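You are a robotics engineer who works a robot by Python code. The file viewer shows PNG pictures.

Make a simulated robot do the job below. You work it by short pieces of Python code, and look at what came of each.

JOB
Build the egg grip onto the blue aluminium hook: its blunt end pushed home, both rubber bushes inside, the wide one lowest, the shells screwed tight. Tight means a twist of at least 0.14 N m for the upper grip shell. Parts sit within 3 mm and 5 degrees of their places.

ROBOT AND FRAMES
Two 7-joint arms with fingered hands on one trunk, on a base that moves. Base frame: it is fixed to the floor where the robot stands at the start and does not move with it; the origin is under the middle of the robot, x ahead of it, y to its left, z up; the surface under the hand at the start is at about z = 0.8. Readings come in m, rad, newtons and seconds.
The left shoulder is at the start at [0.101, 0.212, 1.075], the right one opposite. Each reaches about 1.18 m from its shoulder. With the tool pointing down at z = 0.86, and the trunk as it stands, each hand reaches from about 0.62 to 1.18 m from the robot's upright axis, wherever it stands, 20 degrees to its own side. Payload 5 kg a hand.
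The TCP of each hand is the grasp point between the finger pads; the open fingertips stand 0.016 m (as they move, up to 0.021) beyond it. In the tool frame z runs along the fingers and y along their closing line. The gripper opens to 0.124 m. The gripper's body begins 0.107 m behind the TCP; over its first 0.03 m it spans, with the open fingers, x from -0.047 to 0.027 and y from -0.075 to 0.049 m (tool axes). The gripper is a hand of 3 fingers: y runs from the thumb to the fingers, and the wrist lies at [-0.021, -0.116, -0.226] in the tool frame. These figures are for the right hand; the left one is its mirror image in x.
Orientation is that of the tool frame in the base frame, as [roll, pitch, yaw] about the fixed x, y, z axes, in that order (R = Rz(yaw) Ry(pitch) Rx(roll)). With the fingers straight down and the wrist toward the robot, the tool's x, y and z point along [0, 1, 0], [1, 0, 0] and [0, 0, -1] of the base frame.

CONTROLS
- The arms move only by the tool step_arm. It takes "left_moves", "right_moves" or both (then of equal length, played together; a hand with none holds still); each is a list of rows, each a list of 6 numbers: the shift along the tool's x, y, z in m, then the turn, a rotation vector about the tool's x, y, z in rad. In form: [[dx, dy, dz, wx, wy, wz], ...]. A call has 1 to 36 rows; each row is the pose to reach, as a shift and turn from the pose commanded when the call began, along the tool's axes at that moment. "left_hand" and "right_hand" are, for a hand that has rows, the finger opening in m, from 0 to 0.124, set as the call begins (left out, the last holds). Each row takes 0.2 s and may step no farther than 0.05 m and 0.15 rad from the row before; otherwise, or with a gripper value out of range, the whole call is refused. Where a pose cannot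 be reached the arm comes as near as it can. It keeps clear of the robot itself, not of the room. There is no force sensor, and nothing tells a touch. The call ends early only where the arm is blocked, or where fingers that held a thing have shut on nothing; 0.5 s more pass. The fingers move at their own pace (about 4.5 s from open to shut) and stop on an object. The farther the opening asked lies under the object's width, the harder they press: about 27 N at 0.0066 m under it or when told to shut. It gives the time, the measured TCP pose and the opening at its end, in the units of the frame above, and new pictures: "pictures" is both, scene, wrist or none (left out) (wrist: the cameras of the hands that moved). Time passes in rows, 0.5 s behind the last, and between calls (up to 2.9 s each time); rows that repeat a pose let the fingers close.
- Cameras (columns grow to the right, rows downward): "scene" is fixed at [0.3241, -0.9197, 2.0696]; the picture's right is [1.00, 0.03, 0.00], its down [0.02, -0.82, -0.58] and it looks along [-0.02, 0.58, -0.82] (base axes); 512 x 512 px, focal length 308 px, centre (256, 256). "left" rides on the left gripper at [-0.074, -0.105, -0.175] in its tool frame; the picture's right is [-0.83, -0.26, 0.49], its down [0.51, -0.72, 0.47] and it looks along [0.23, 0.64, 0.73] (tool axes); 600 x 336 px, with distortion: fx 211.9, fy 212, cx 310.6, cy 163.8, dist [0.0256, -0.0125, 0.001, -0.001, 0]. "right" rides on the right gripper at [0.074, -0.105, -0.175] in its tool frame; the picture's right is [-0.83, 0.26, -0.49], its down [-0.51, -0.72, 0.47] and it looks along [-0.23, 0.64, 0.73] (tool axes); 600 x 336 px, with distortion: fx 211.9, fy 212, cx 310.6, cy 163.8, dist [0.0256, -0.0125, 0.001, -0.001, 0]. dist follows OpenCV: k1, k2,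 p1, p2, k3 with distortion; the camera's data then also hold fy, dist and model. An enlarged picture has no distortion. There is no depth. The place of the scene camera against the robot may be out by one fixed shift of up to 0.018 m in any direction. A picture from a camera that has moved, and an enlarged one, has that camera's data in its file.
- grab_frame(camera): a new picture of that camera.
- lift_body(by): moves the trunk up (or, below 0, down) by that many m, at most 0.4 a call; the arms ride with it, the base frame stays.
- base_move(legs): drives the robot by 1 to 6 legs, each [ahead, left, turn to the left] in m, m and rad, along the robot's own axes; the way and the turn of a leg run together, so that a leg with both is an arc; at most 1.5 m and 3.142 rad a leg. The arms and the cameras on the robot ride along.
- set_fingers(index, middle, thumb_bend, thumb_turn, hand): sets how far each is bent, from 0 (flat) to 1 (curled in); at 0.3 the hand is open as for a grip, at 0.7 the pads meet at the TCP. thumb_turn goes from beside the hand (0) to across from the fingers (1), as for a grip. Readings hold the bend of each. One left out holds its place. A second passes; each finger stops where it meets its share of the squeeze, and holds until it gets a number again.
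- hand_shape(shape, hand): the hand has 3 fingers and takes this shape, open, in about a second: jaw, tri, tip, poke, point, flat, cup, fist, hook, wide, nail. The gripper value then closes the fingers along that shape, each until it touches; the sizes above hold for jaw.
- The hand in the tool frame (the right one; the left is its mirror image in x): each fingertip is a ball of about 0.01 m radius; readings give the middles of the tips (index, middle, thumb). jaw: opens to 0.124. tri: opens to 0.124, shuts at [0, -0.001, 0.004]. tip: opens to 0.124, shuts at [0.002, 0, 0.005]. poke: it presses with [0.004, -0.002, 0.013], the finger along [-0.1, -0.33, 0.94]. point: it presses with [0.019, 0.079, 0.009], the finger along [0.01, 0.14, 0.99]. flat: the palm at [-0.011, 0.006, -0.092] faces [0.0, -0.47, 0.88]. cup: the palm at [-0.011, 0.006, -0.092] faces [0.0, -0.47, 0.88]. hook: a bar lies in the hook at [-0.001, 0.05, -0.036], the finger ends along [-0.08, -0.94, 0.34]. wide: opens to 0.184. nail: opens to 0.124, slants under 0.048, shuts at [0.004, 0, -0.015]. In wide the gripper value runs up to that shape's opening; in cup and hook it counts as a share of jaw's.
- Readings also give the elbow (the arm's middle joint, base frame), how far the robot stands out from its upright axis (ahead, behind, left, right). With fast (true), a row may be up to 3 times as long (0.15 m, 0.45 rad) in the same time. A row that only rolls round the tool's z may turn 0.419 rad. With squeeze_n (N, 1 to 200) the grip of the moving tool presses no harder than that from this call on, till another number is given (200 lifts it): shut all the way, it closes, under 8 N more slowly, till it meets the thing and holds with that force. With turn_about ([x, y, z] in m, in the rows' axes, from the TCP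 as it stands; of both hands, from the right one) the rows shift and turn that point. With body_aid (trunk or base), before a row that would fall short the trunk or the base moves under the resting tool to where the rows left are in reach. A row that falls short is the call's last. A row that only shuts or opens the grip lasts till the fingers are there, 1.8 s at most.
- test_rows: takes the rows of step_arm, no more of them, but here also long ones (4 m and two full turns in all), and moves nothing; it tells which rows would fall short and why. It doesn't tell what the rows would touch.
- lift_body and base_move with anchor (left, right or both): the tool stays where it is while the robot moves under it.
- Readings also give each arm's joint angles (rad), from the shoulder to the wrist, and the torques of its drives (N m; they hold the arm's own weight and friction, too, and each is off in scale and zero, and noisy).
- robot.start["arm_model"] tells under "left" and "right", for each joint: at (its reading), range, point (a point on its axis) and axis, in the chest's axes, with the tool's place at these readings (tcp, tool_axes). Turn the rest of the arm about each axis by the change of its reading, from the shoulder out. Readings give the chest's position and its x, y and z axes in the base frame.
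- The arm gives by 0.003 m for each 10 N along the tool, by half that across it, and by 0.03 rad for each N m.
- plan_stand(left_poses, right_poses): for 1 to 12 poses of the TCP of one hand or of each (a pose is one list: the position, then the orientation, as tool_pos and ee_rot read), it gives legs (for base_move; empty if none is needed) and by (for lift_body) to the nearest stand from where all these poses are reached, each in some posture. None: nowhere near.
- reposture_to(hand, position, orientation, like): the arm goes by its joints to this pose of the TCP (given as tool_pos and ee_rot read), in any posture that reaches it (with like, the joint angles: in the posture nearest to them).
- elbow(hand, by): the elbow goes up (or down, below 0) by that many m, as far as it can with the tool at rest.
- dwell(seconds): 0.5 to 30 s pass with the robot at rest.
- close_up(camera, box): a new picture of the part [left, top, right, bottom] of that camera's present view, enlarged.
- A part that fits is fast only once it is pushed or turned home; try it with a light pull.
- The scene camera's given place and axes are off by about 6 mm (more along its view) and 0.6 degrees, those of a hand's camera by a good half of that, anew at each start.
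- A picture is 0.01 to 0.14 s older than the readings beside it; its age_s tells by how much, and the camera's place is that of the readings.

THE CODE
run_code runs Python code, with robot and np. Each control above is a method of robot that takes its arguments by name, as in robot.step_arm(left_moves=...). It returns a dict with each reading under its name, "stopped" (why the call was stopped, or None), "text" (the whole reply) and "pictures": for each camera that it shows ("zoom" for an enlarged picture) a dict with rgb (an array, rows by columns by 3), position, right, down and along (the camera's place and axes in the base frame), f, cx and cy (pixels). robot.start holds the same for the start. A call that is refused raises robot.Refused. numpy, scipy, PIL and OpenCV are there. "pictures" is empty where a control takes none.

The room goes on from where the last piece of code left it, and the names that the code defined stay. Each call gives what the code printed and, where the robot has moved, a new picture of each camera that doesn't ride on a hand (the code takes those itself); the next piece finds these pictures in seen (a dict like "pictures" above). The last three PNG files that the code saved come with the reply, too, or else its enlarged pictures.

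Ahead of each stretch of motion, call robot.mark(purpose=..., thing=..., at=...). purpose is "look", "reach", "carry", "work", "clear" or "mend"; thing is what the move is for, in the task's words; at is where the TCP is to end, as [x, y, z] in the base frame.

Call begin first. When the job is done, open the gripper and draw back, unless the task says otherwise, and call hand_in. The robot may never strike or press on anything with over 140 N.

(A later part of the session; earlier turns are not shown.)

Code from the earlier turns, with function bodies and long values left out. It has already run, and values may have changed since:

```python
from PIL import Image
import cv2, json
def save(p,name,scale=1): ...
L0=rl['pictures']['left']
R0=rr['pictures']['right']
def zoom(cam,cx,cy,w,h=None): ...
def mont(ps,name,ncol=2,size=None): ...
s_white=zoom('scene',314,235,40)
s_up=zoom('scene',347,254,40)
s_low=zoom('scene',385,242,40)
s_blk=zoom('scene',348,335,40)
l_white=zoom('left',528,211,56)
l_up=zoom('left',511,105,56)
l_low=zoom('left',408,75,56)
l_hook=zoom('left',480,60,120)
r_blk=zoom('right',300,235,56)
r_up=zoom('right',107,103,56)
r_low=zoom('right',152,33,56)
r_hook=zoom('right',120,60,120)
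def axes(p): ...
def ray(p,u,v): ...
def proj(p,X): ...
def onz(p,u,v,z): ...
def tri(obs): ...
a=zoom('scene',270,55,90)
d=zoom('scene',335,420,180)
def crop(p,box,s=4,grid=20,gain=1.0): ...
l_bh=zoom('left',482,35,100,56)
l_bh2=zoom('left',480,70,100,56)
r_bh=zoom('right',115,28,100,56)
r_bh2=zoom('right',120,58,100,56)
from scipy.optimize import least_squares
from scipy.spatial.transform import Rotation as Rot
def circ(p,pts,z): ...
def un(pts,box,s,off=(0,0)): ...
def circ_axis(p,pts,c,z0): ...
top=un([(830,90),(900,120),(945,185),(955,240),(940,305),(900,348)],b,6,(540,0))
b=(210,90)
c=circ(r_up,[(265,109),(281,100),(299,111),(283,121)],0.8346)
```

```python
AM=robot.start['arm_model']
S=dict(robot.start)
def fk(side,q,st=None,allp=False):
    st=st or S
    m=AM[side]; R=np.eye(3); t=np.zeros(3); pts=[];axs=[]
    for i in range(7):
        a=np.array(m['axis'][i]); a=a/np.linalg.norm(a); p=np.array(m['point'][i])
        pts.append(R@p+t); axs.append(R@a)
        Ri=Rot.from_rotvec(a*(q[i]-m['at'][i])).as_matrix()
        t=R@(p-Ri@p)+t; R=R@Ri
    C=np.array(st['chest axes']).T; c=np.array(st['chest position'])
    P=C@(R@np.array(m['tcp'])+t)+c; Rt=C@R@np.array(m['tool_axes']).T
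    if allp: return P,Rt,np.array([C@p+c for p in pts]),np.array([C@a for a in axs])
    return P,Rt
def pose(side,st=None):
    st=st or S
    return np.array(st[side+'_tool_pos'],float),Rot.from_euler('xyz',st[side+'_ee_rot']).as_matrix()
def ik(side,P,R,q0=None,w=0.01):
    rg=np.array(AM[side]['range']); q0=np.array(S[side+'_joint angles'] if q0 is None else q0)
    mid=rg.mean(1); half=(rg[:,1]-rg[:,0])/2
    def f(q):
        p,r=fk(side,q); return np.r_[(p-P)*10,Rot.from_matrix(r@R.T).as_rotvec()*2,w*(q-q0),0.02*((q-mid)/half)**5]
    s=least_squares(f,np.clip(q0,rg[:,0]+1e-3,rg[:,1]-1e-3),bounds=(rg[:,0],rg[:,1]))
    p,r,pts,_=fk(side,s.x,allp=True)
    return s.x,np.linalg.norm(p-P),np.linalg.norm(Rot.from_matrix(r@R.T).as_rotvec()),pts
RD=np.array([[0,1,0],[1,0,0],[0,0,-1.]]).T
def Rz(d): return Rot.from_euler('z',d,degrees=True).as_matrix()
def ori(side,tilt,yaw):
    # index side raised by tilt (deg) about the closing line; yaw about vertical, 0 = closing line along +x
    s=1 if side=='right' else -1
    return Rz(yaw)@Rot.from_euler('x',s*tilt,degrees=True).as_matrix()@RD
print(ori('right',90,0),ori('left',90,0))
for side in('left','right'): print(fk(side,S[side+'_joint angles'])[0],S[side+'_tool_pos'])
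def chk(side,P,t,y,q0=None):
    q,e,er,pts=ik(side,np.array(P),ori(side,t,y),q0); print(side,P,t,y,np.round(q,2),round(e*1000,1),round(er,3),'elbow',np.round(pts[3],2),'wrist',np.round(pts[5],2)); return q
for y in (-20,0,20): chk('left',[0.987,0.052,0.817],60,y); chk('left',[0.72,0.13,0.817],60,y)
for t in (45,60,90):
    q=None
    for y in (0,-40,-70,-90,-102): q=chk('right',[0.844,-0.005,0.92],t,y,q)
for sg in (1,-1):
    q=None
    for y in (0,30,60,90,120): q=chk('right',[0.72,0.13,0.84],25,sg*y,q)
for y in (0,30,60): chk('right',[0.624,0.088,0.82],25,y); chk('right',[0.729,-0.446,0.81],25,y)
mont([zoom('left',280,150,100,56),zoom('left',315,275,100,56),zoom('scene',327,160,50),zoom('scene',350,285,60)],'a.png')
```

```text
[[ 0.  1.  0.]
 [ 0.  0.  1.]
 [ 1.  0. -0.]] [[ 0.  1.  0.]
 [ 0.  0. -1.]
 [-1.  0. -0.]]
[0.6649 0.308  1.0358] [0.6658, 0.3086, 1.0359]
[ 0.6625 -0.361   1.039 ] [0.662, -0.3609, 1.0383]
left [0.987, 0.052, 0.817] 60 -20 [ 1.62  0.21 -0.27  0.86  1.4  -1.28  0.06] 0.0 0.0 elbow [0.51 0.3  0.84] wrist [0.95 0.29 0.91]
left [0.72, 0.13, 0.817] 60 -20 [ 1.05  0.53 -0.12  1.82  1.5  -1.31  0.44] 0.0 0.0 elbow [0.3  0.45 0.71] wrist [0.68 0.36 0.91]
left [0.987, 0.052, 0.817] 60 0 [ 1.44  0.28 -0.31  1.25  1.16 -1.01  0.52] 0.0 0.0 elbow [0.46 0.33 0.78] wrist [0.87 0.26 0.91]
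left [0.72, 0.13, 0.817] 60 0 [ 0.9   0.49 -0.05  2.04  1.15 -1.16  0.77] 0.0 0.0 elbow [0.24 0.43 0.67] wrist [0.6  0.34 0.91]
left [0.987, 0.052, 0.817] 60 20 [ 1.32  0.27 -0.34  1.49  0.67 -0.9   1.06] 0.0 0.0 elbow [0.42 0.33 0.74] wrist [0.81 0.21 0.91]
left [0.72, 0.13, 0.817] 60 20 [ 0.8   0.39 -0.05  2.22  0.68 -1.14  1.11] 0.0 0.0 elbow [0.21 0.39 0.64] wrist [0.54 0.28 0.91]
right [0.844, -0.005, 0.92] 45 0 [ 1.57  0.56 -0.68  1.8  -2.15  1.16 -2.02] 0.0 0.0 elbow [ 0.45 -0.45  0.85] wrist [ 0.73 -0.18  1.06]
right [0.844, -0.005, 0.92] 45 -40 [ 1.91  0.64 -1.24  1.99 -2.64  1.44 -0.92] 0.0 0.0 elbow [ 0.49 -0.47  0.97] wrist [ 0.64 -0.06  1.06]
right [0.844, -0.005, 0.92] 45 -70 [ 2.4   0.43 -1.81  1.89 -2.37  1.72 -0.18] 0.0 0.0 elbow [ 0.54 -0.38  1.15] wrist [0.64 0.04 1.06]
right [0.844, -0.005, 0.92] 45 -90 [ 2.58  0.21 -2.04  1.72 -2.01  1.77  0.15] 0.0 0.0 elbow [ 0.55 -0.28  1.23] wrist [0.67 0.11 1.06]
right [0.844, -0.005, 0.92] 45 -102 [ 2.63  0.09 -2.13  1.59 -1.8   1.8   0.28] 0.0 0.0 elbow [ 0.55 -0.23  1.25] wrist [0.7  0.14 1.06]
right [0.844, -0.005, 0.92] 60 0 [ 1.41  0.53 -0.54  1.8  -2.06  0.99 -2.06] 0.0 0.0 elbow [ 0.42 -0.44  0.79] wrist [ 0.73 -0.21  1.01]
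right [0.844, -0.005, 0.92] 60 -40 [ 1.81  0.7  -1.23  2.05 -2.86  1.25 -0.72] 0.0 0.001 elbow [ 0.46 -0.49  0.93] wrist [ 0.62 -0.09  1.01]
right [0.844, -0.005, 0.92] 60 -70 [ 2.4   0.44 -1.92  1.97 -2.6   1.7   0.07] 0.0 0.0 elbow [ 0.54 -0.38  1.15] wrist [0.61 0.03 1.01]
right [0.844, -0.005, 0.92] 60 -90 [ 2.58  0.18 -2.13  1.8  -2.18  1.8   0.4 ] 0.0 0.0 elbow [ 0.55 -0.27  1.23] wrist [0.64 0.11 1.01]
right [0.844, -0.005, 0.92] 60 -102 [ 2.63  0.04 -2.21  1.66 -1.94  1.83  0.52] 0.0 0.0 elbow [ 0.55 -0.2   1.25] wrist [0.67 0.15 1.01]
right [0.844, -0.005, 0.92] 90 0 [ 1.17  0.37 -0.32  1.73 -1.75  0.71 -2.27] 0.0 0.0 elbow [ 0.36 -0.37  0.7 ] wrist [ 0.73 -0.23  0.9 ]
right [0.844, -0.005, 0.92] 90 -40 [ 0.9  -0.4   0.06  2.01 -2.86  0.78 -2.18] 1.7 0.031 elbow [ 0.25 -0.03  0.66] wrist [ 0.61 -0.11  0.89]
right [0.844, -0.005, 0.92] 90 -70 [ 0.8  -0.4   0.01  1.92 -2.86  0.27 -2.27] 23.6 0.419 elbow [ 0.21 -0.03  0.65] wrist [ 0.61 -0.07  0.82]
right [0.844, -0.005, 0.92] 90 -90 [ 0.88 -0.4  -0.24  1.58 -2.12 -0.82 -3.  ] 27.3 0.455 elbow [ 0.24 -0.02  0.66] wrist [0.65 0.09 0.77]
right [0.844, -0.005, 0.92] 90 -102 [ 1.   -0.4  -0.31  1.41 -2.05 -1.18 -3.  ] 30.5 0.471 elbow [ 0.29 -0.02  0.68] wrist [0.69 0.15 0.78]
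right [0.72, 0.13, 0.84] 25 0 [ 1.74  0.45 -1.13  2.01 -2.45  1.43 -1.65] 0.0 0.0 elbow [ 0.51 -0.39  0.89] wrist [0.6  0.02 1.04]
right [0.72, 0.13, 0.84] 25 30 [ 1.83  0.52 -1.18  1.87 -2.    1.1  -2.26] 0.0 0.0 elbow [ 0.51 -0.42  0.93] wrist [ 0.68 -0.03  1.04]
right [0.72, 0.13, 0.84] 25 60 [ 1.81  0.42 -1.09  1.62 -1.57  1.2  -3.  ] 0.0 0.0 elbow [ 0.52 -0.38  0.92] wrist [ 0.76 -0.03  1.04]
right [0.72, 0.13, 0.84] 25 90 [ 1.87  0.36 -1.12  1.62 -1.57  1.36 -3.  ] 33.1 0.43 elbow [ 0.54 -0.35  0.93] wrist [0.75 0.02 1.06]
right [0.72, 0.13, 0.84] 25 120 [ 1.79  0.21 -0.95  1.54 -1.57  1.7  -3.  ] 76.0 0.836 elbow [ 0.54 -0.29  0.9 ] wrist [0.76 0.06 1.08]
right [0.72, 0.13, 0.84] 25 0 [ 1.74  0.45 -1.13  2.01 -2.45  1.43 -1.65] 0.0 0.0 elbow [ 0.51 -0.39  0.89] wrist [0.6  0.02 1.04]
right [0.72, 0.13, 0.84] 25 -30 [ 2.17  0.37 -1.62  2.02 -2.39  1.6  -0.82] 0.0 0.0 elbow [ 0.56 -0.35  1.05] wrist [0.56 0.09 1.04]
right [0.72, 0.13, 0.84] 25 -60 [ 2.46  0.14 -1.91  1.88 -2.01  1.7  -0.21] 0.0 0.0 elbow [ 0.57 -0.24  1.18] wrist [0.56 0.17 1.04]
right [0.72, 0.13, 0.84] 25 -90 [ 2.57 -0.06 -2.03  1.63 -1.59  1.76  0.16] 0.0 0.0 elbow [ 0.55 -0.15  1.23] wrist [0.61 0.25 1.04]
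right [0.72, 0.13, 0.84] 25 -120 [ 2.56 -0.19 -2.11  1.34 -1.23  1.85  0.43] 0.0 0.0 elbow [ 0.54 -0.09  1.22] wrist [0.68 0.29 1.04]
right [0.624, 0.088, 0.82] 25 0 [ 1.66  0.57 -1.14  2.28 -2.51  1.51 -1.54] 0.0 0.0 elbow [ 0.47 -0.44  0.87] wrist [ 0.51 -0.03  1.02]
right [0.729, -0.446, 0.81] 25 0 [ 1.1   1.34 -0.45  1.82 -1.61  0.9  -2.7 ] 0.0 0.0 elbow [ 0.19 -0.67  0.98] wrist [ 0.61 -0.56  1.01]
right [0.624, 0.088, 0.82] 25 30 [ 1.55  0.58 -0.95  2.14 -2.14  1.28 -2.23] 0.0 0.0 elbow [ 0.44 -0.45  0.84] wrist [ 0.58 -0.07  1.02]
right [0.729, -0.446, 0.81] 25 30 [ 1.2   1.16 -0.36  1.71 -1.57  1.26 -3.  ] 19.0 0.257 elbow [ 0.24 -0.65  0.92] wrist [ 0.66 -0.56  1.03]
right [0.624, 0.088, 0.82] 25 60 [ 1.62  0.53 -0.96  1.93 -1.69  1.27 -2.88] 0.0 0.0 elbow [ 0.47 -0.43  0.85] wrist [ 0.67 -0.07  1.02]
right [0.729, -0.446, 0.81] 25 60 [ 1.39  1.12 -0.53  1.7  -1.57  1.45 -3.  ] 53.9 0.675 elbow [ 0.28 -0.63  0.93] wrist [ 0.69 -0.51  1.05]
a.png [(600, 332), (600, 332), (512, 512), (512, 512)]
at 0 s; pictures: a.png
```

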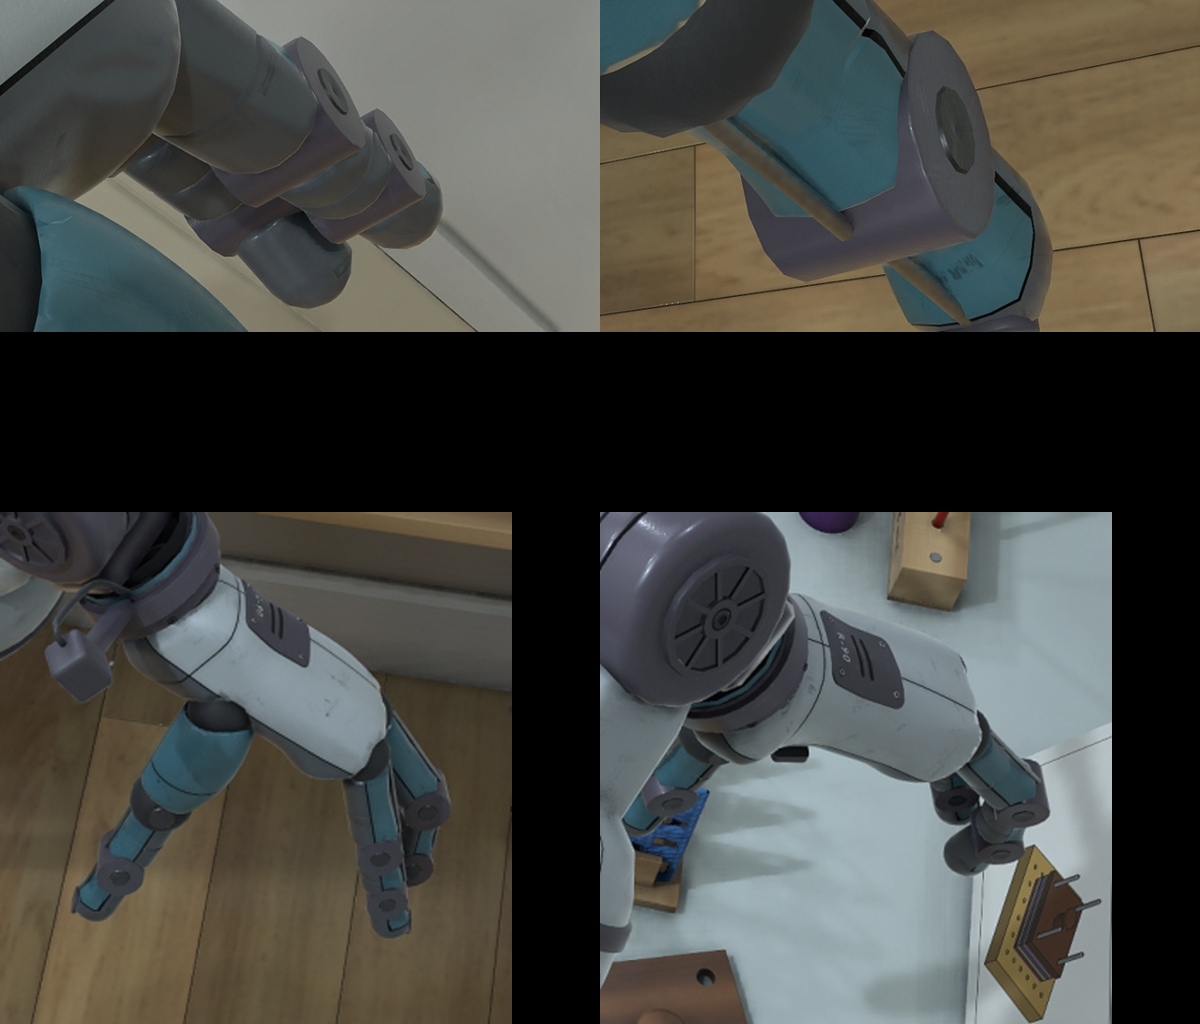

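```python
def tips(side,st=None):
    st=st or S; P,R=pose(side,st); return np.array(st[side+'_fingertips'])@R.T+P
def sphere_pts(p,c,r,n=48):
    d=c-np.array(p['position']); L=np.linalg.norm(d); d/=L
    a=np.cross(d,[0.1,0.2,1]); a/=np.linalg.norm(a); b=np.cross(d,a)
    t=np.linspace(0,2*np.pi,n); rr=r*np.sqrt(1-(r/L)**2)
    return c-d*r*r/L+rr*(np.outer(np.cos(t),a)+np.outer(np.sin(t),b))
def ring(c,r,ax=(0,0,1),n=48):
    ax=np.array(ax,float); ax/=np.linalg.norm(ax); a=np.cross([0,1,0],ax); a/=np.linalg.norm(a); b=np.cross(ax,a)
    t=np.linspace(0,2*np.pi,n,endpoint=False); return np.array(c)+r*(np.outer(np.cos(t),a)+np.outer(np.sin(t),b))
def over(p,sets,s=2,gain=1.0,box=None):
    H,W=p['rgb'].shape[:2]; box=box or (0,0,W,H)
    im=crop(p,box,s,grid=50 if s<3 else 20,gain=gain).copy()
    cols=[(255,0,0),(0,255,0),(255,255,0),(0,255,255),(255,0,255)]
    for k,X in enumerate(sets):
        for u,v in proj(p,X):
            if abs(u)<5000 and abs(v)<5000: cv2.circle(im,(int(round((u-box[0]+.5)*s-.5)),int(round((v-box[1]+.5)*s-.5))),1,cols[k%5],-1)
    return im
def look(cam,X,w=100,full=None):
    full=full or robot.grab_frame(camera=cam)['pictures'][cam]
    u,v=proj(full,X)[0]
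    return zoom(cam,u,v,w,w if cam=='scene' else int(round(w*0.56)))
lf=look('left',tips('left')[:2].mean(0)); rf=look('right',tips('right')[:2].mean(0))
lt=look('left',tips('left')[2]); rt=look('right',tips('right')[2])
mont([over(p,[sphere_pts(p,c,0.009) for c in tips(s)],3,1.5,(180,80,420,260)) for p,s in((lf,'left'),(rf,'right'),(lt,'left'),(rt,'right'))],'a.png')
sq=zoom('right',130,225,200,112); s_sq=zoom('scene',325,285,50)
mont([sq,s_sq],'b.png')
print(robot.test_rows(left_moves=[[0,0.02,0.02,0,0.1,0]])['text'])
```

```text
a.png [(720, 540), (720, 540), (720, 540), (720, 540)]
b.png [(600, 332), (512, 512)]
every row is in reach
left fingertips at the last pose, as now bent (base frame): [[0.756, 0.3, 1.011], [0.756, 0.325, 1.012], [0.613, 0.309, 1.014]]
at 0 s; pictures: scene, a.png, b.png
```

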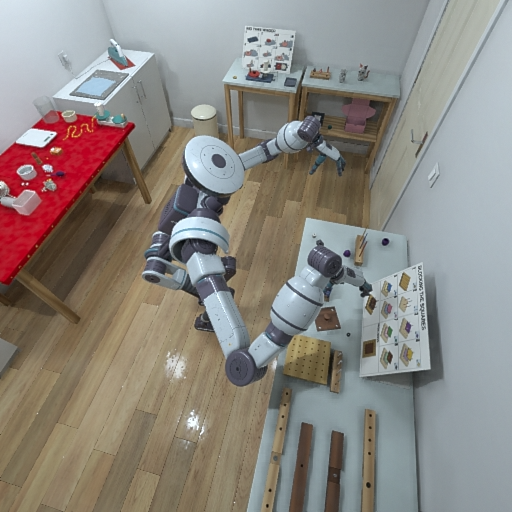

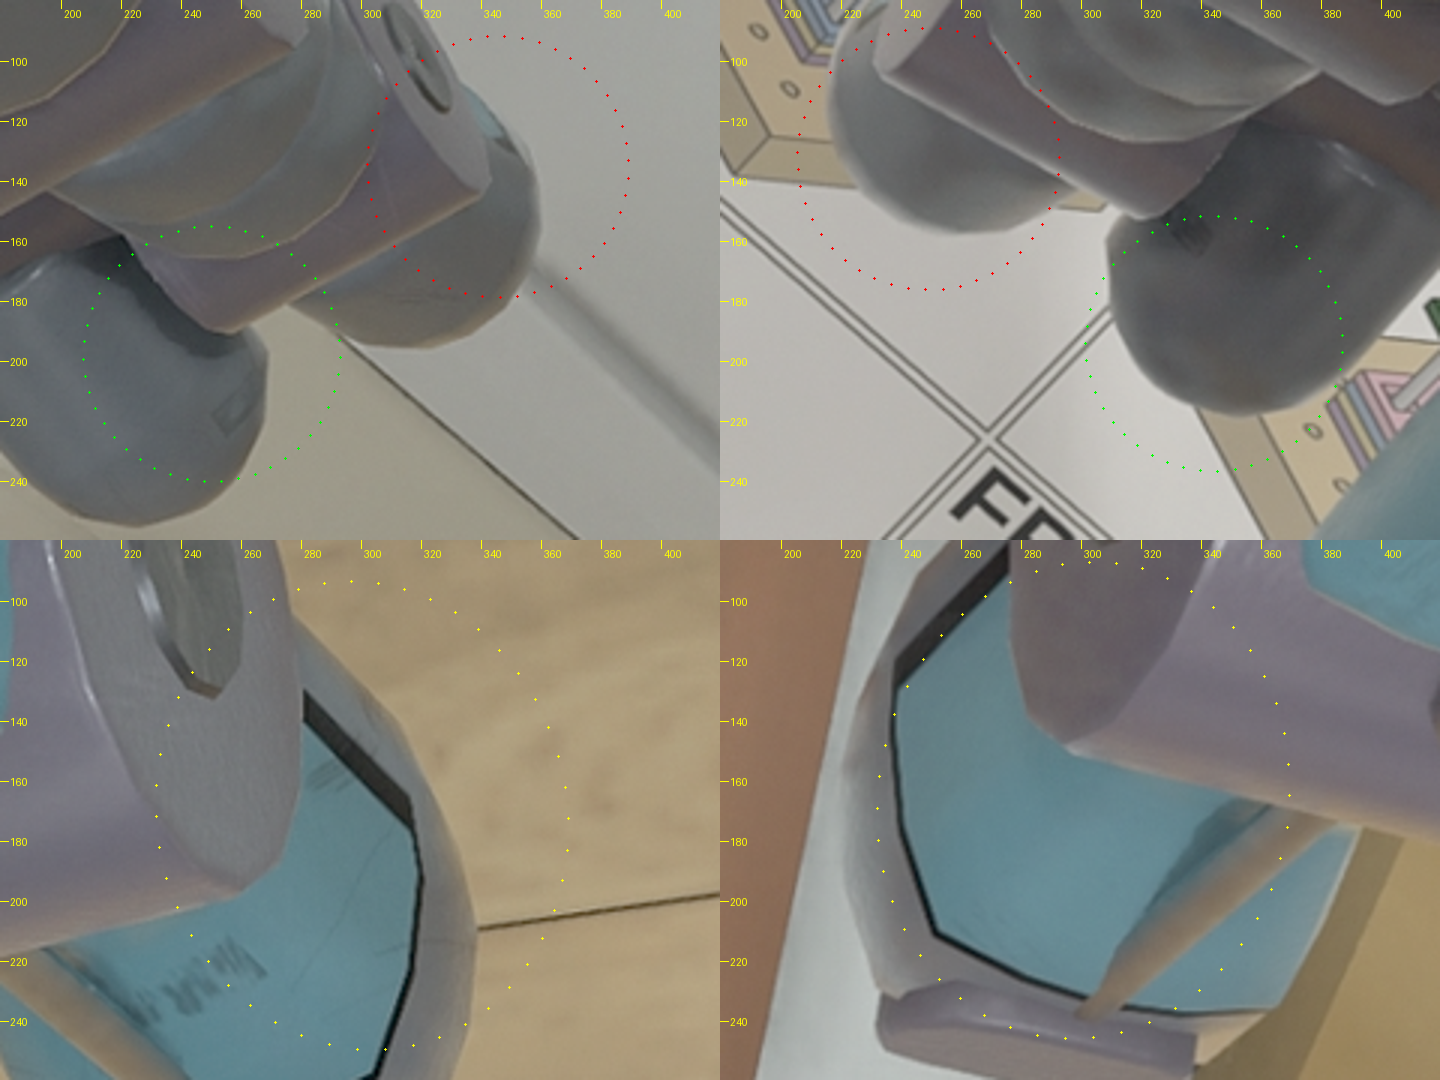

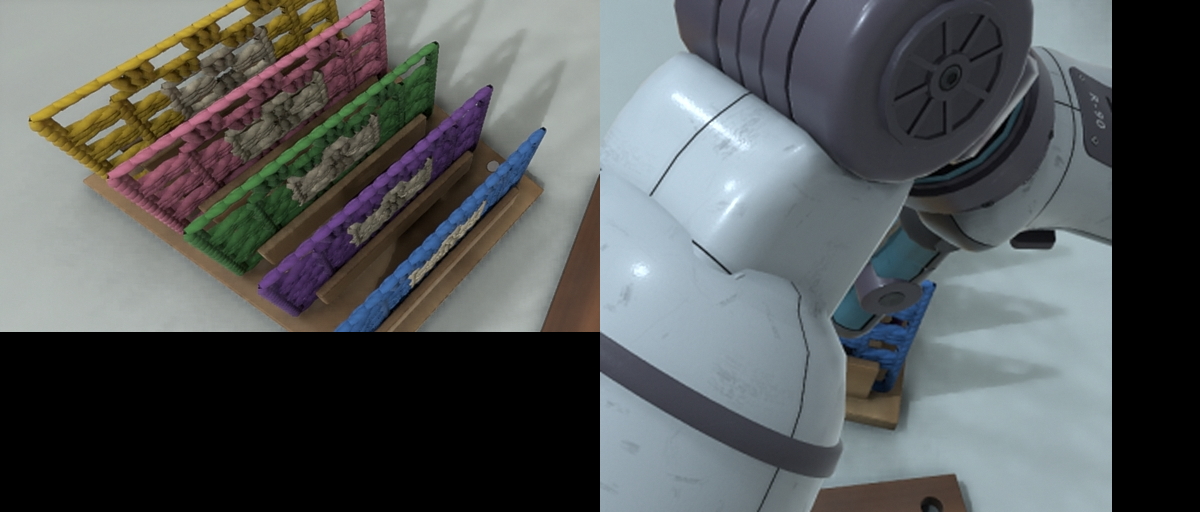

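```python
from scipy.interpolate import PchipInterpolator, CubicSpline
from scipy.ndimage import gaussian_filter1d
CMD={s:pose(s) for s in('left','right')}
CMD={s:(CMD[s][0],RD.copy()) for s in CMD}
S0=dict(S); LOG=[]
def upd(r):
    global S
    S.update({k:v for k,v in r.items() if k not in('pictures',)}); LOG.append(dict(S))
def path(side,wps,v=0.03,w=0.10,n=None,smooth=0.06):
    Ps=[CMD[side][0]]+[np.array(p,float) for p,_ in wps]; Rs=[CMD[side][1]]+[r for _,r in wps]
    seg=[max(np.linalg.norm(Ps[i+1]-Ps[i])/v,Rot.from_matrix(Rs[i].T@Rs[i+1]).magnitude()/w,1e-6) for i in range(len(wps))]
    T=np.r_[0,np.cumsum(seg)]; n=n or int(max(2,np.ceil(T[-1]*1.25+1)))
    tt=np.linspace(0,T[-1],401)
    from scipy.spatial.transform import Slerp
    PP=np.array([np.interp(tt,T,np.array(Ps)[:,k]) for k in range(3)]).T
    if len(wps)>1 and smooth:
        E=np.r_[2*PP[0]-PP[:0:-1],PP,2*PP[-1]-PP[-2::-1]]; PP=gaussian_filter1d(E,400*smooth,axis=0)[400:801]
    sl=Slerp(T,Rot.from_matrix(Rs))
    x=(np.arange(n)+.5)/n; vel=np.minimum(1,np.minimum(x,1-x)/0.2); s=np.cumsum(vel)/vel.sum()
    return [(np.array([np.interp(u*T[-1],tt,PP[:,k]) for k in range(3)]),sl(min(u*T[-1],T[-1])).as_matrix()) for u in s]
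def rows(side,ps):
    P0,R0_=CMD[side]
    return [[float(x) for x in np.r_[R0_.T@(p-P0),Rot.from_matrix(R0_.T@r).as_rotvec()]] for p,r in ps]
def show(side):
    P,R=pose(side); print(side,'pos',P,'err mm',np.round((P-CMD[side][0])*1000,1),'rot err',Rot.from_matrix(R@CMD[side][1].T).as_rotvec(),'gap',S[side+'_finger_gap'],'\n  tips',S[side+'_fingertips'],'bend',S[side+'_bend'],'\n  q',S[side+'_joint angles'],'tau',S[side+'_joint torques'],'elbow',S[side+'_elbow'],'chest',S['chest position'])
def go(left=None,right=None,test=False,**kw):
    a={}
    if left and right:
        n=max(len(left),len(right)); left=left+[left[-1]]*(n-len(left)); right=right+[right[-1]]*(n-len(right))
    if left: a['left_moves']=rows('left',left)
    if right: a['right_moves']=rows('right',right)
    if test:
        t=robot.test_rows(**a)['text']; print(t); return t
    r=robot.step_arm(**a,**kw); upd(r)
    for s,p in(('left',left),('right',right)):
        if p:
            CMD[s]=(p[-1][0].copy(),p[-1][1].copy()); show(s)
    print('t',S['clock'],'rows',len(left or right))
    if r['stopped']: print('STOPPED',r['stopped'],r['text'])
    return r
RH=ori('left',75,0)
pl=path('left',[([0.83,0.16,0.93],ori('left',65,0)),([0.850,0.085,0.90],RH)],w=0.12)
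t=go(left=pl,test=True)
if 'every row is in reach' in t:
    robot.mark(purpose='reach',thing='blue aluminium hook',at=[0.844,-0.002,0.90])
    r=go(left=pl,left_hand=0.05,pictures='wrist'); print(r['text'])
    L1=r['pictures']['left']; save(L1,'a.png',2)
    R1=robot.grab_frame(camera='right')['pictures']['right']; save(R1,'b.png',2)
```

```text
every row is in reach
left fingertips at the last pose, as now bent (base frame): [[0.92, 0.079, 0.907], [0.92, 0.084, 0.883], [0.777, 0.083, 0.899]]
left pos [0.8499 0.086  0.8996] err mm [-0.1  1.  -0.4] rot err [ 0.0029 -0.0059 -0.001 ] gap 0.0481 
  tips [[-0.0079, 0.035, 0.0045], [0.0157, 0.0349, 0.0047], [-0.0002, -0.0369, 0.0042]] bend [0.54, 0.54, 0.54, 1.0] 
  q [1.204, 0.485, -0.267, 1.721, 1.353, -0.92, 0.81] tau [37.51, 11.37, 9.82, 13.44, 0.94, 1.23, -0.17] elbow [0.3606, 0.425, 0.7307] chest [0.085, -0.0008, 1.087]
t 3.9 rows 17
clock: 3.9
left_tool_pos: [0.8499, 0.086, 0.8996]
left_ee_rot: [3.119, 1.306, 1.548]
left_finger_gap: 0.0481
left_shape: jaw
left_bend: [0.54, 0.54, 0.54, 1.0]
left_fingertips: [[-0.0079, 0.035, 0.0045], [0.0157, 0.0349, 0.0047], [-0.0002, -0.0369, 0.0042]]
left_joint angles: [1.204, 0.485, -0.267, 1.721, 1.353, -0.92, 0.81]
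left_joint torques: [37.51, 11.37, 9.82, 13.44, 0.94, 1.23, -0.17]
left_elbow: [0.3606, 0.425, 0.7307]
right_tool_pos: [0.662, -0.3608, 1.0383]
right_ee_rot: [3.14, 0.002, 1.572]
right_finger_gap: 0.1235
right_shape: jaw
right_bend: [0.3, 0.3, 0.3, 0.97]
right_fingertips: [[0.0091, 0.0711, 0.004], [-0.016, 0.0716, 0.0051], [0.0002, -0.0719, 0.0018]]
right_joint angles: [1.688, 1.131, -0.459, 2.122, -1.929, 1.761, -2.44]
right_joint torques: [22.91, 18.24, 10.62, 0.23, -0.42, -0.88, 0.17]
right_elbow: [0.307, -0.6391, 0.9944]
left joints allow a turn about the tool's z of: [3.142, -2.618]
trunk travel left (down, up): [-0.264, 0.3]
robot x, y, heading: [0.0008, -0.0003, 0.002]
stands out: [0.93, 0.299, 0.514, 0.733]
chest position: [0.085, -0.0008, 1.087]
chest axes: [[0.8017, 0.0, -0.5977], [0.0, 1.0, 0.0], [0.5977, 0.0, 0.8017]]
at 4 s; pictures: scene, a.png, b.png
```

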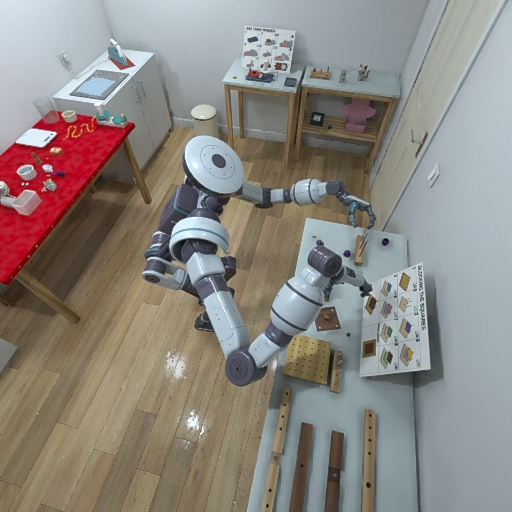

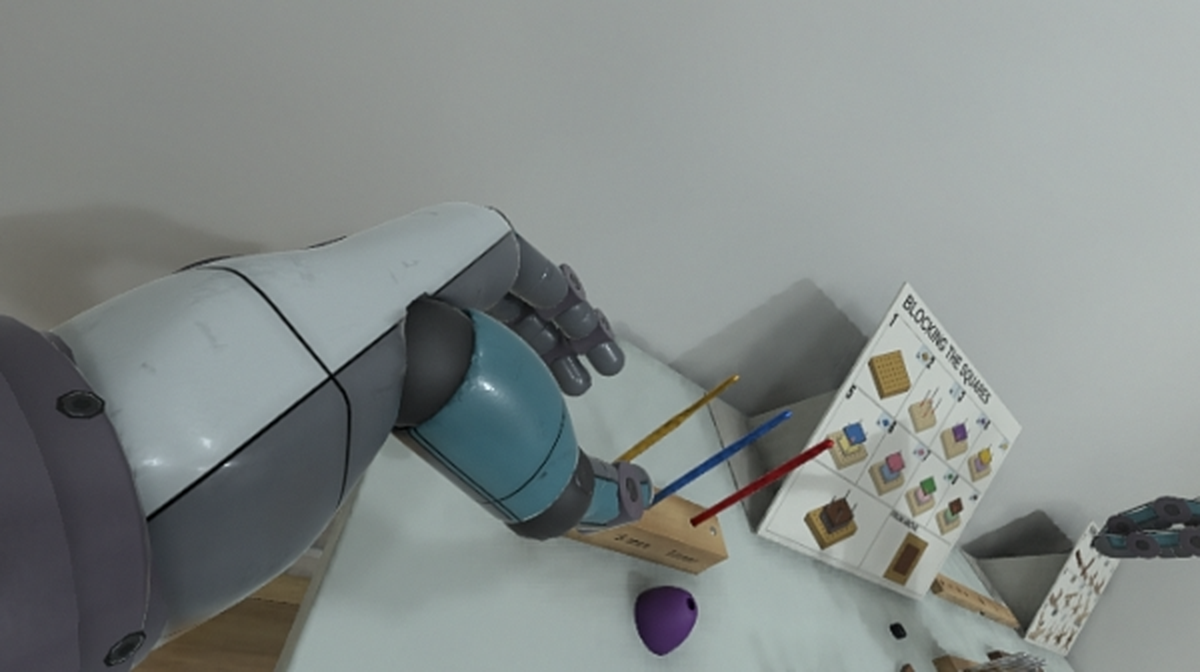

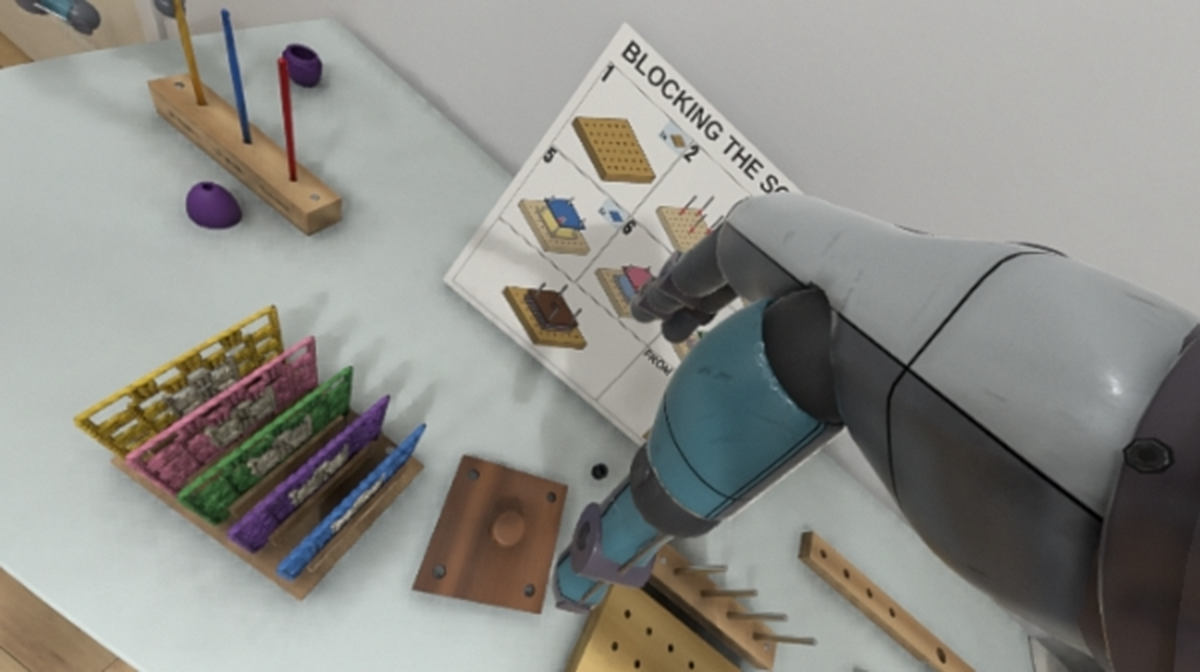

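```python
PTS={'dome':[0.7827,-0.0209,0.8346],'low':[0.9866,0.0507,0.8354],'btop':[0.8438,-0.0052,0.956],'ytop':[0.853,0.040,0.956],'rtop':[0.834,-0.050,0.956],
 'scr1':[0.8594,0.0678,0.8355],'scr2':[0.8285,-0.078,0.8352],'blk':[0.7294,-0.4459,0.812],'white':[0.624,0.088,0.822]}
PTS['ptl']=tri([(L1,905/2,282/2),(R1,624/2,23/2)])[0]; PTS['pbl']=tri([(L1,757/2,533/2),(R1,444/2,280/2)])[0]
print(PTS['ptl'],PTS['pbl'])
SC=seen['scene']
Z={}
def panel(view,names,half=40,s=4,fn='a.png',gain=1.3,ncol=4,corr=lambda p:p):
    ims=[];
    for n in names:
        p=Z[view,n]; u,v=proj(corr(p),PTS[n])[0]; u=int(u);v=int(v)
        im=crop(p,(u-half,v-half,u+half,v+half),s,20,gain).copy()
        cv2.putText(im,n,(30,2*half*s-8),0,0.6,(255,0,0),2); ims.append(im)
        BOX[view,n]=(u-half,v-half,s,(len(ims)-1)%ncol*2*half*s,(len(ims)-1)//ncol*2*half*s)
    mont(ims,fn,ncol)
BOX={}
nl=['dome','btop','ytop','rtop','scr2','blk','ptl','pbl']
for n in nl: Z['L1',n]=look('left',PTS[n],full=L1)
panel('L1',nl,45,4,'a.png')
nr=['dome','low','btop','rtop','scr1','scr2','blk','ptl','pbl']
for n in nr: Z['R0',n]=look('right',PTS[n],full=R1)
panel('R0',nr,45,4,'b.png')
Z['L0','dome']=l_up; Z['L0','low']=l_low; Z['L0','btop']=l_bh; Z['L0','ytop']=l_bh; Z['L0','scr2']=l_bh2; Z['L0','white']=l_white; Z['L0','scr1']=l_hook; Z['L0','rtop']=l_hook
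panel('L0',['dome','low','btop','ytop','scr2','white','scr1','rtop'],45,4,'c.png')
lf1=look('left',tips('left')[:2].mean(0),full=L1); S1=dict(S)
```

```text
[ 0.9864 -0.2408  1.0647] [ 0.838  -0.2064  0.8041]
a.png [(360, 360), (360, 360), (360, 360), (360, 360), (360, 360), (360, 360), (360, 360), (360, 360)]
b.png [(360, 360), (360, 360), (360, 360), (360, 360), (360, 360), (360, 360), (360, 360), (360, 360), (360, 360)]
c.png [(360, 360), (360, 360), (360, 360), (360, 360), (360, 360), (360, 360), (360, 360), (360, 360)]
at 4 s; pictures: a.png, b.png, c.png
```

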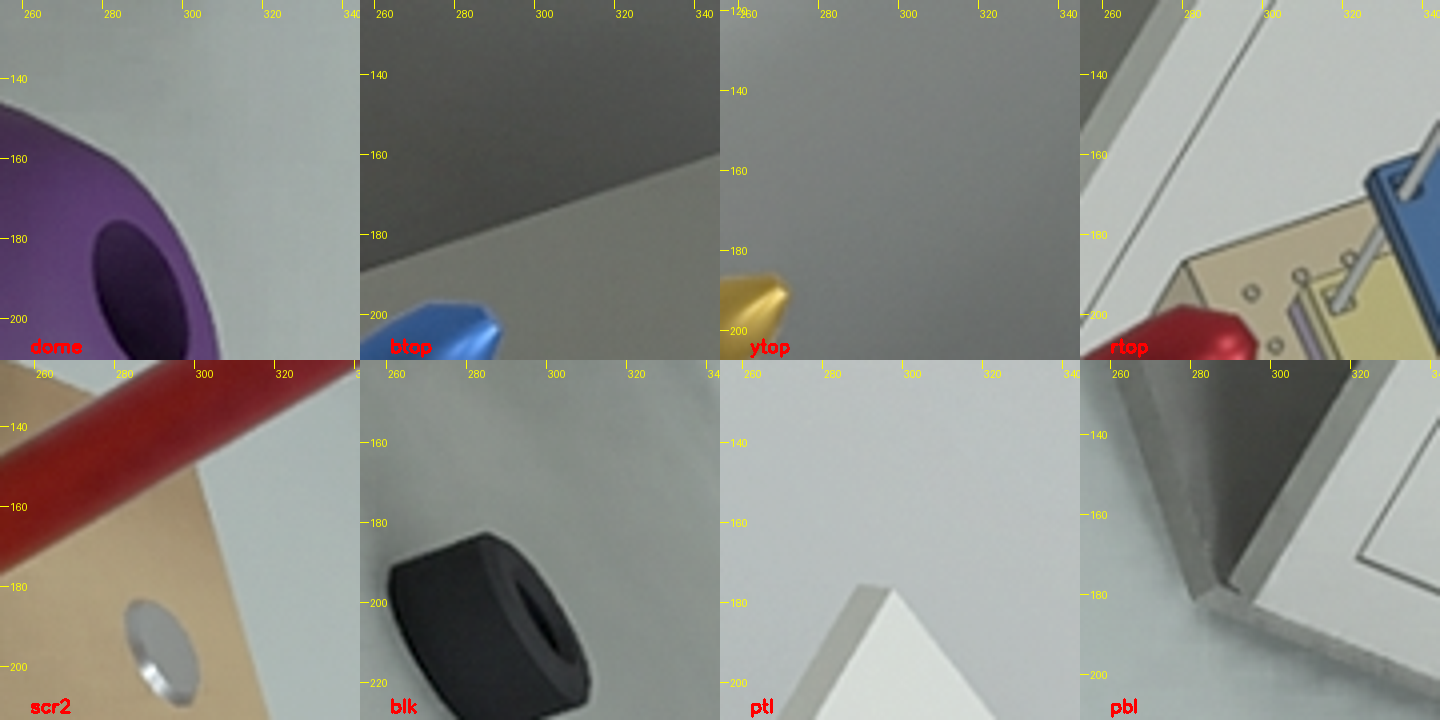

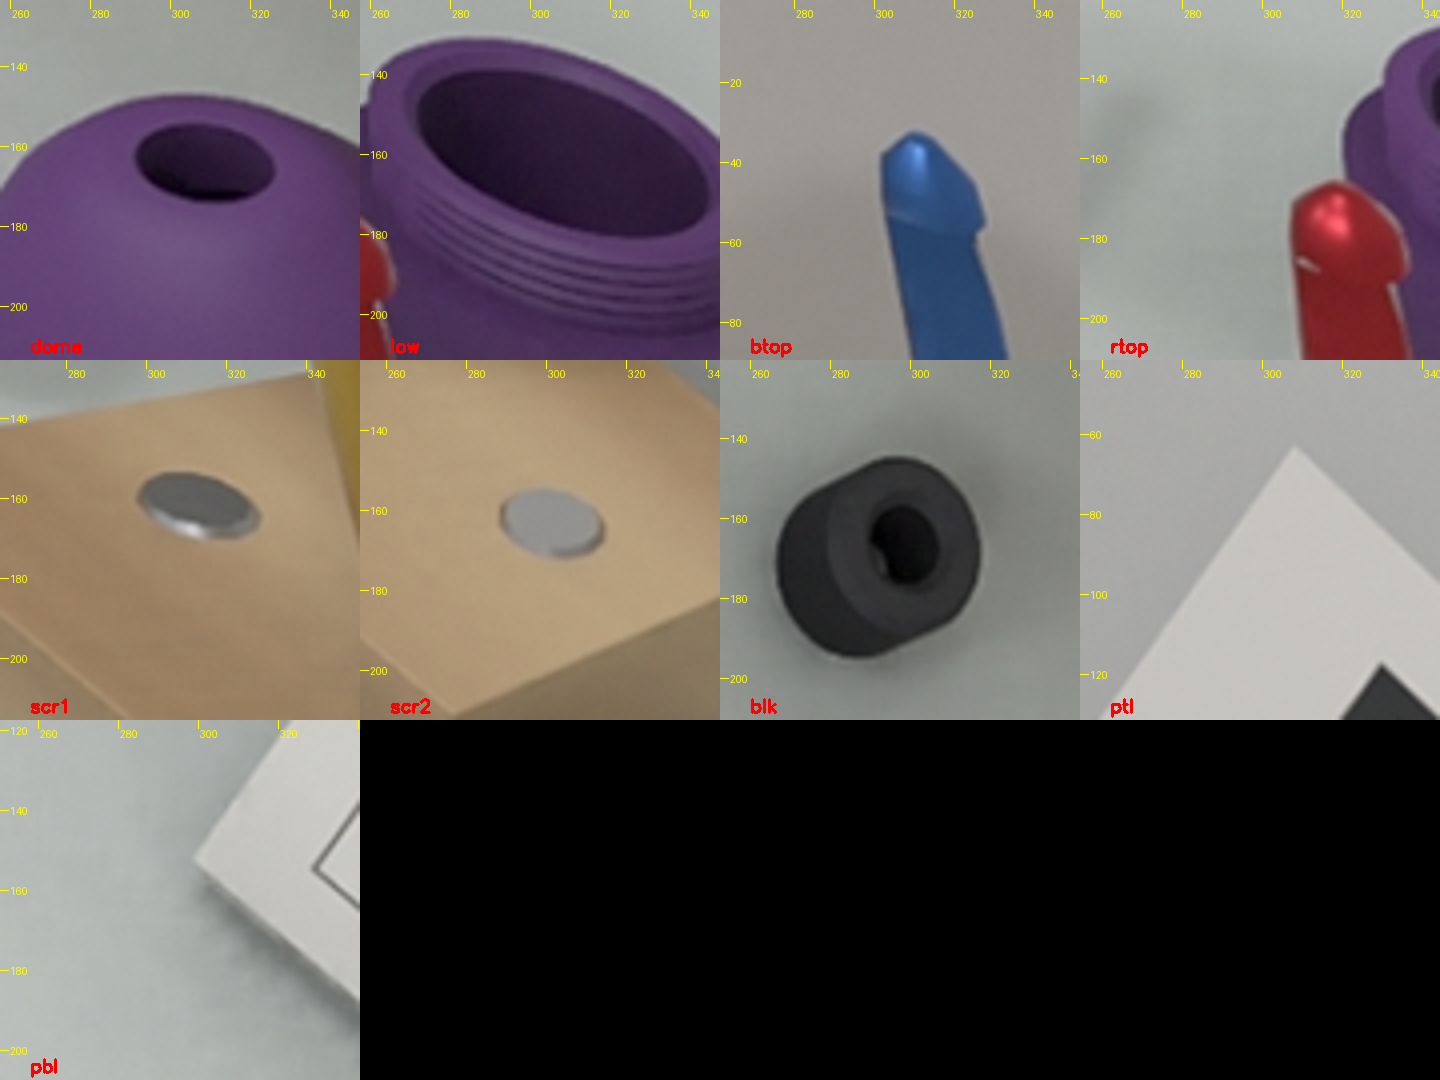

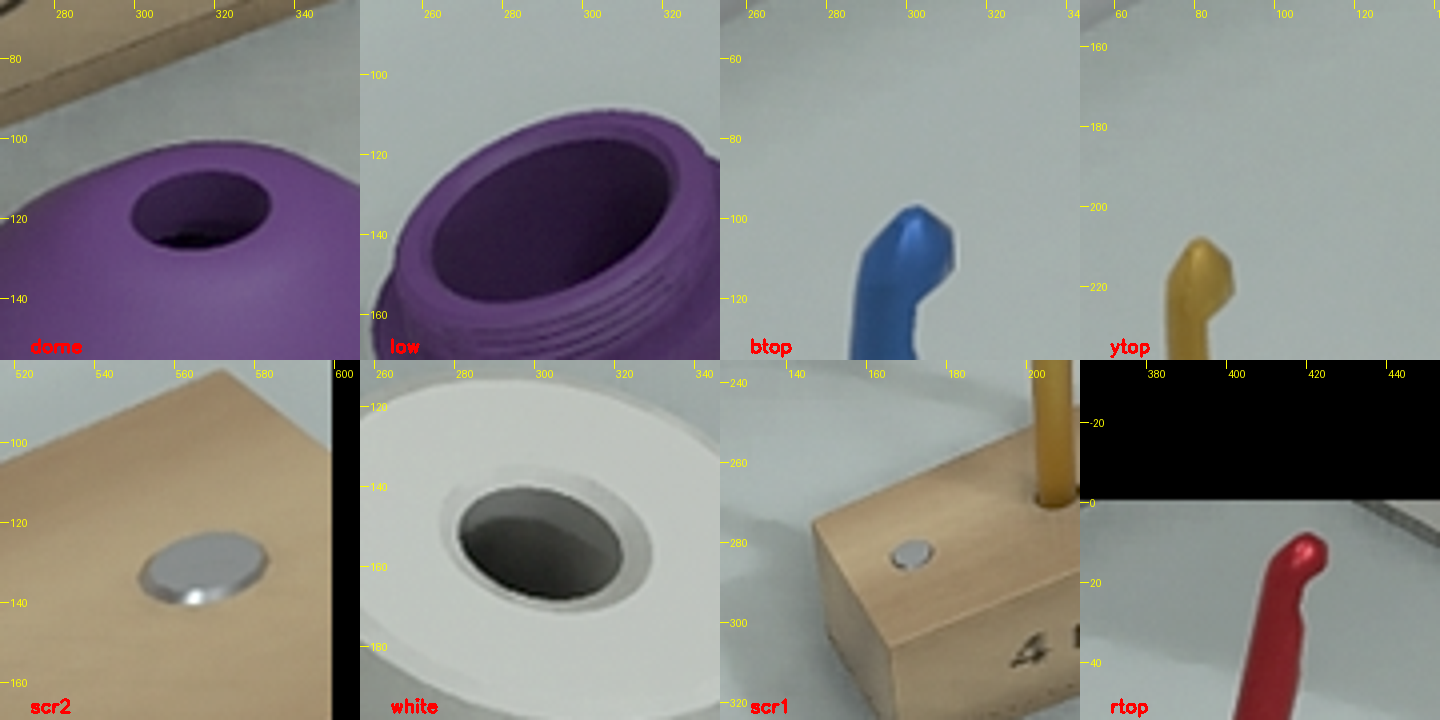

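```python
OBS=[]  # (view,cam,pic,name,u,v,sigma)
CAMOF={'L':'left','R':'right','S':'scene'}
def pick(view,n,x,y,sig=1.0):
    u0,v0,s,ox,oy=BOX[view,n]; u=(x-ox)/s+u0-.5; v=(y-oy)/s+v0-.5
    OBS[:]=[o for o in OBS if not(o[0]==view and o[3]==n)]
    OBS.append((view,CAMOF[view[0]],Z[view,n],n,u,v,sig))
for a in [('dome',141,299),('btop',495,322,1.5),('ytop',785,286,1.5),('rtop',1251,333,1.5),('scr2',162,653),('blk',545,624),('ptl',892,589),('pbl',1251,602)]: pick('L1',*a)
for a in [('dome',205,163),('low',564,154),('btop',915,137,1.5),('rtop',1334,187,1.5),('scr1',199,506),('scr2',552,523),('blk',904,545),('ptl',1295,445),('pbl',194,859)]: pick('R0',*a)
for a in [('dome',201,210),('low',551,221),('btop',917,211,1.5),('ytop',1201,242,1.5),('scr2',203,568),('white',540,543),('scr1',912,554),('rtop',1309,538,1.5)]: pick('L0',*a)
FIX=[] # (view,cam,pic,world point,u,v,sigma)
FIX+=[('L0','left',lf,tips('left',S0)[0],316.5,152,3),('L0','left',lf,tips('left',S0)[1],225,211.5,3),('R0','right',rf,tips('right',S0)[0],259,114,3),('R0','right',rf,tips('right',S0)[1],351.5,175,3)]
CAL={c:np.zeros(6) for c in('left','right','scene')}; VN={}
def corr(p,cam,extra=None,cal=None):
    e=(cal or CAL)[cam]+(0 if extra is None else extra)
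    A=axes(p); q=dict(p); q['position']=np.array(p['position'])+A@e[:3]; A2=A@Rot.from_rotvec(e[3:]).as_matrix()
    q['right'],q['down'],q['along']=A2.T; return q
def ba(verbose=True):
    names=sorted({o[3] for o in OBS}); views=sorted({o[0] for o in OBS}|{o[0] for o in FIX}); cams=['left','right','scene']
    def unpack(x):
        cal={c:x[6*i:6*i+6] for i,c in enumerate(cams)}; k=18
        vn={v:x[k+6*i:k+6*i+6] for i,v in enumerate(views)}; k+=6*len(views)
        return cal,vn,{n:x[k+3*i:k+3*i+3] for i,n in enumerate(names)}
    AX=[axes(o[2]) for o in OBS]; AF=[axes(o[2]) for o in FIX]
    def pr(p,A,e,Re,X):
        c=Re.T@(A.T@(X-p['position'])-e[:3]); return np.array([p['f']*c[0]/c[2]+p['cx'],p['f']*c[1]/c[2]+p['cy']])
    def f(x):
        cal,vn,P=unpack(x); res=[]
        E={v:cal[CAMOF[v[0]]]+vn[v] for v in views}; RE={v:Rot.from_rotvec(E[v][3:]).as_matrix() for v in views}
        RC={c:Rot.from_rotvec(cal[c][3:]).as_matrix() for c in cams}
        for (v,c,p,n,u,w,s),A in zip(OBS,AX): res.append((pr(p,A,E[v],RE[v],P[n])-[u,w])/s)
        for (v,c,p,X,u,w,s),A in zip(FIX,AF): res.append((pr(p,A,cal[c],RC[c],X)-[u,w])/s)
        for c in cams: res.append(cal[c]/(np.r_[[.015]*3,[.01]*3] if c=='scene' else np.r_[.0035,.0035,.005,[.006]*3]))
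        for v in views: res.append(vn[v]/np.r_[[.0003]*3,[.0008]*3])
        for n in names: res.append((P[n]-P0[n])/0.05)
        if 'white' in P: res.append([(P['white'][2]-P['dome'][2]+0.0125)/0.003])
        res.append([(P['scr1'][2]-P['scr2'][2])/0.0002])
        return np.concatenate(res)
    P0={n:np.array(PTS[n],float) for n in names}
    x0=np.concatenate([CAL[c] for c in cams]+[VN.get(v,np.zeros(6)) for v in views]+[P0[n] for n in names])
    s=least_squares(f,x0,x_scale=1e-3,loss='soft_l1',f_scale=2)
    cal,vn,P=unpack(s.x); CAL.update(cal); VN.update(vn); PTS.update(P)
    sd=unpack(np.sqrt(np.diag(np.linalg.inv(s.jac.T@s.jac))))
    if verbose:
        print('cost',s.cost)
        for c in cams: print(c,np.round(cal[c]*1000,1),'+-',np.round(sd[0][c]*1000,1))
        for v in views: print(v,np.round(vn[v]*1000,2))
        for n in names: print(n,P[n],'+-',np.round(sd[2][n]*1000,1))
        rr=s.fun[:2*(len(OBS)+len(FIX))].reshape(-1,2)
        print('big',[(o[0],o[3] if isinstance(o[3],str) else 'tip',np.round(e*o[6],1)) for o,e in zip(OBS+FIX,rr) if np.linalg.norm(e*o[6])>1.5])
ba()
ns=['dome','low','btop','rtop','ytop','scr2','blk','white','ptl']
SCuv={'dome':(348,250.5),'low':(386,240),'btop':(367,233.5),'rtop':(367,241.5),'ytop':(367.5,226),'scr2':(359,260),'blk':(348.5,334),'white':(314.5,234),'ptl':(422.5,262)}
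for n in ns: Z['S',n]=zoom('scene',*SCuv[n],84)
def f(e): 
    return np.r_[np.concatenate([proj(corr(SC,'scene',e),PTS[n])[0]-SCuv[n] for n in ns])/0.5,e/0.015]
CAL['scene']=least_squares(f,np.zeros(6),x_scale=1e-3).x; print(CAL['scene'])
panel('S',ns,20,8,'a.png',corr=lambda p:corr(p,'scene'))
Image.fromarray(over(corr(lf1,'left'),[sphere_pts(lf1,c,0.009) for c in tips('left')],2,1.5)).save('b.png')
```

```text
cost 4.801789277473617
left [ 5.7 -1.8  0.1  4.3 -1.   3.5] +- [0.8 0.7 1.1 2.2 2.4 1.8]
right [-1.8  2.8  3.1 -4.2  1.4 -4. ] +- [1.  1.  1.5 3.6 3.1 1.5]
scene [ 0.  0.  0.  0. -0.  0.] +- [15. 15. 15. 10. 10. 10.]
L0 [-0.07 -0.03 -0.01  0.14 -0.16 -0.09]
L1 [ 0.    0.1   0.01 -0.23 -0.04  0.14]
R0 [ 0.02 -0.03  0.01  0.03  0.08 -0.08]
blk [ 0.7256 -0.4467  0.8118] +- [1.3 1.2 1.6]
btop [ 0.8405 -0.01    0.9547] +- [0.9 0.6 0.7]
dome [ 0.7803 -0.0259  0.8329] +- [0.9 0.7 0.9]
low [0.9836 0.0455 0.8331] +- [1.3 0.8 1.3]
pbl [ 0.8361 -0.2085  0.8055] +- [1.1 0.8 1.1]
ptl [ 0.9825 -0.2412  1.0661] +- [1.1 0.7 0.8]
rtop [ 0.83   -0.0584  0.9547] +- [0.9 0.6 0.7]
scr1 [0.857  0.0623 0.8344] +- [1.1 0.8 0.9]
scr2 [ 0.8251 -0.0824  0.8344] +- [0.9 0.7 0.9]
white [0.6246 0.0832 0.8204] +- [1.  1.3 3.1]
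ytop [0.8516 0.039  0.9547] +- [0.9 0.8 0.7]
big [('L0', 'tip', array([ 2.6, -2.5])), ('R0', 'tip', array([-1.9, -0.4])), ('R0', 'tip', array([1.3, 1.6]))]
[ 0.0047  0.0011 -0.0079 -0.0151  0.0137  0.0006]
a.png [(320, 320), (320, 320), (320, 320), (320, 320), (320, 320), (320, 320), (320, 320), (320, 320), (320, 320)]
at 4 s; pictures: a.png, b.png
```

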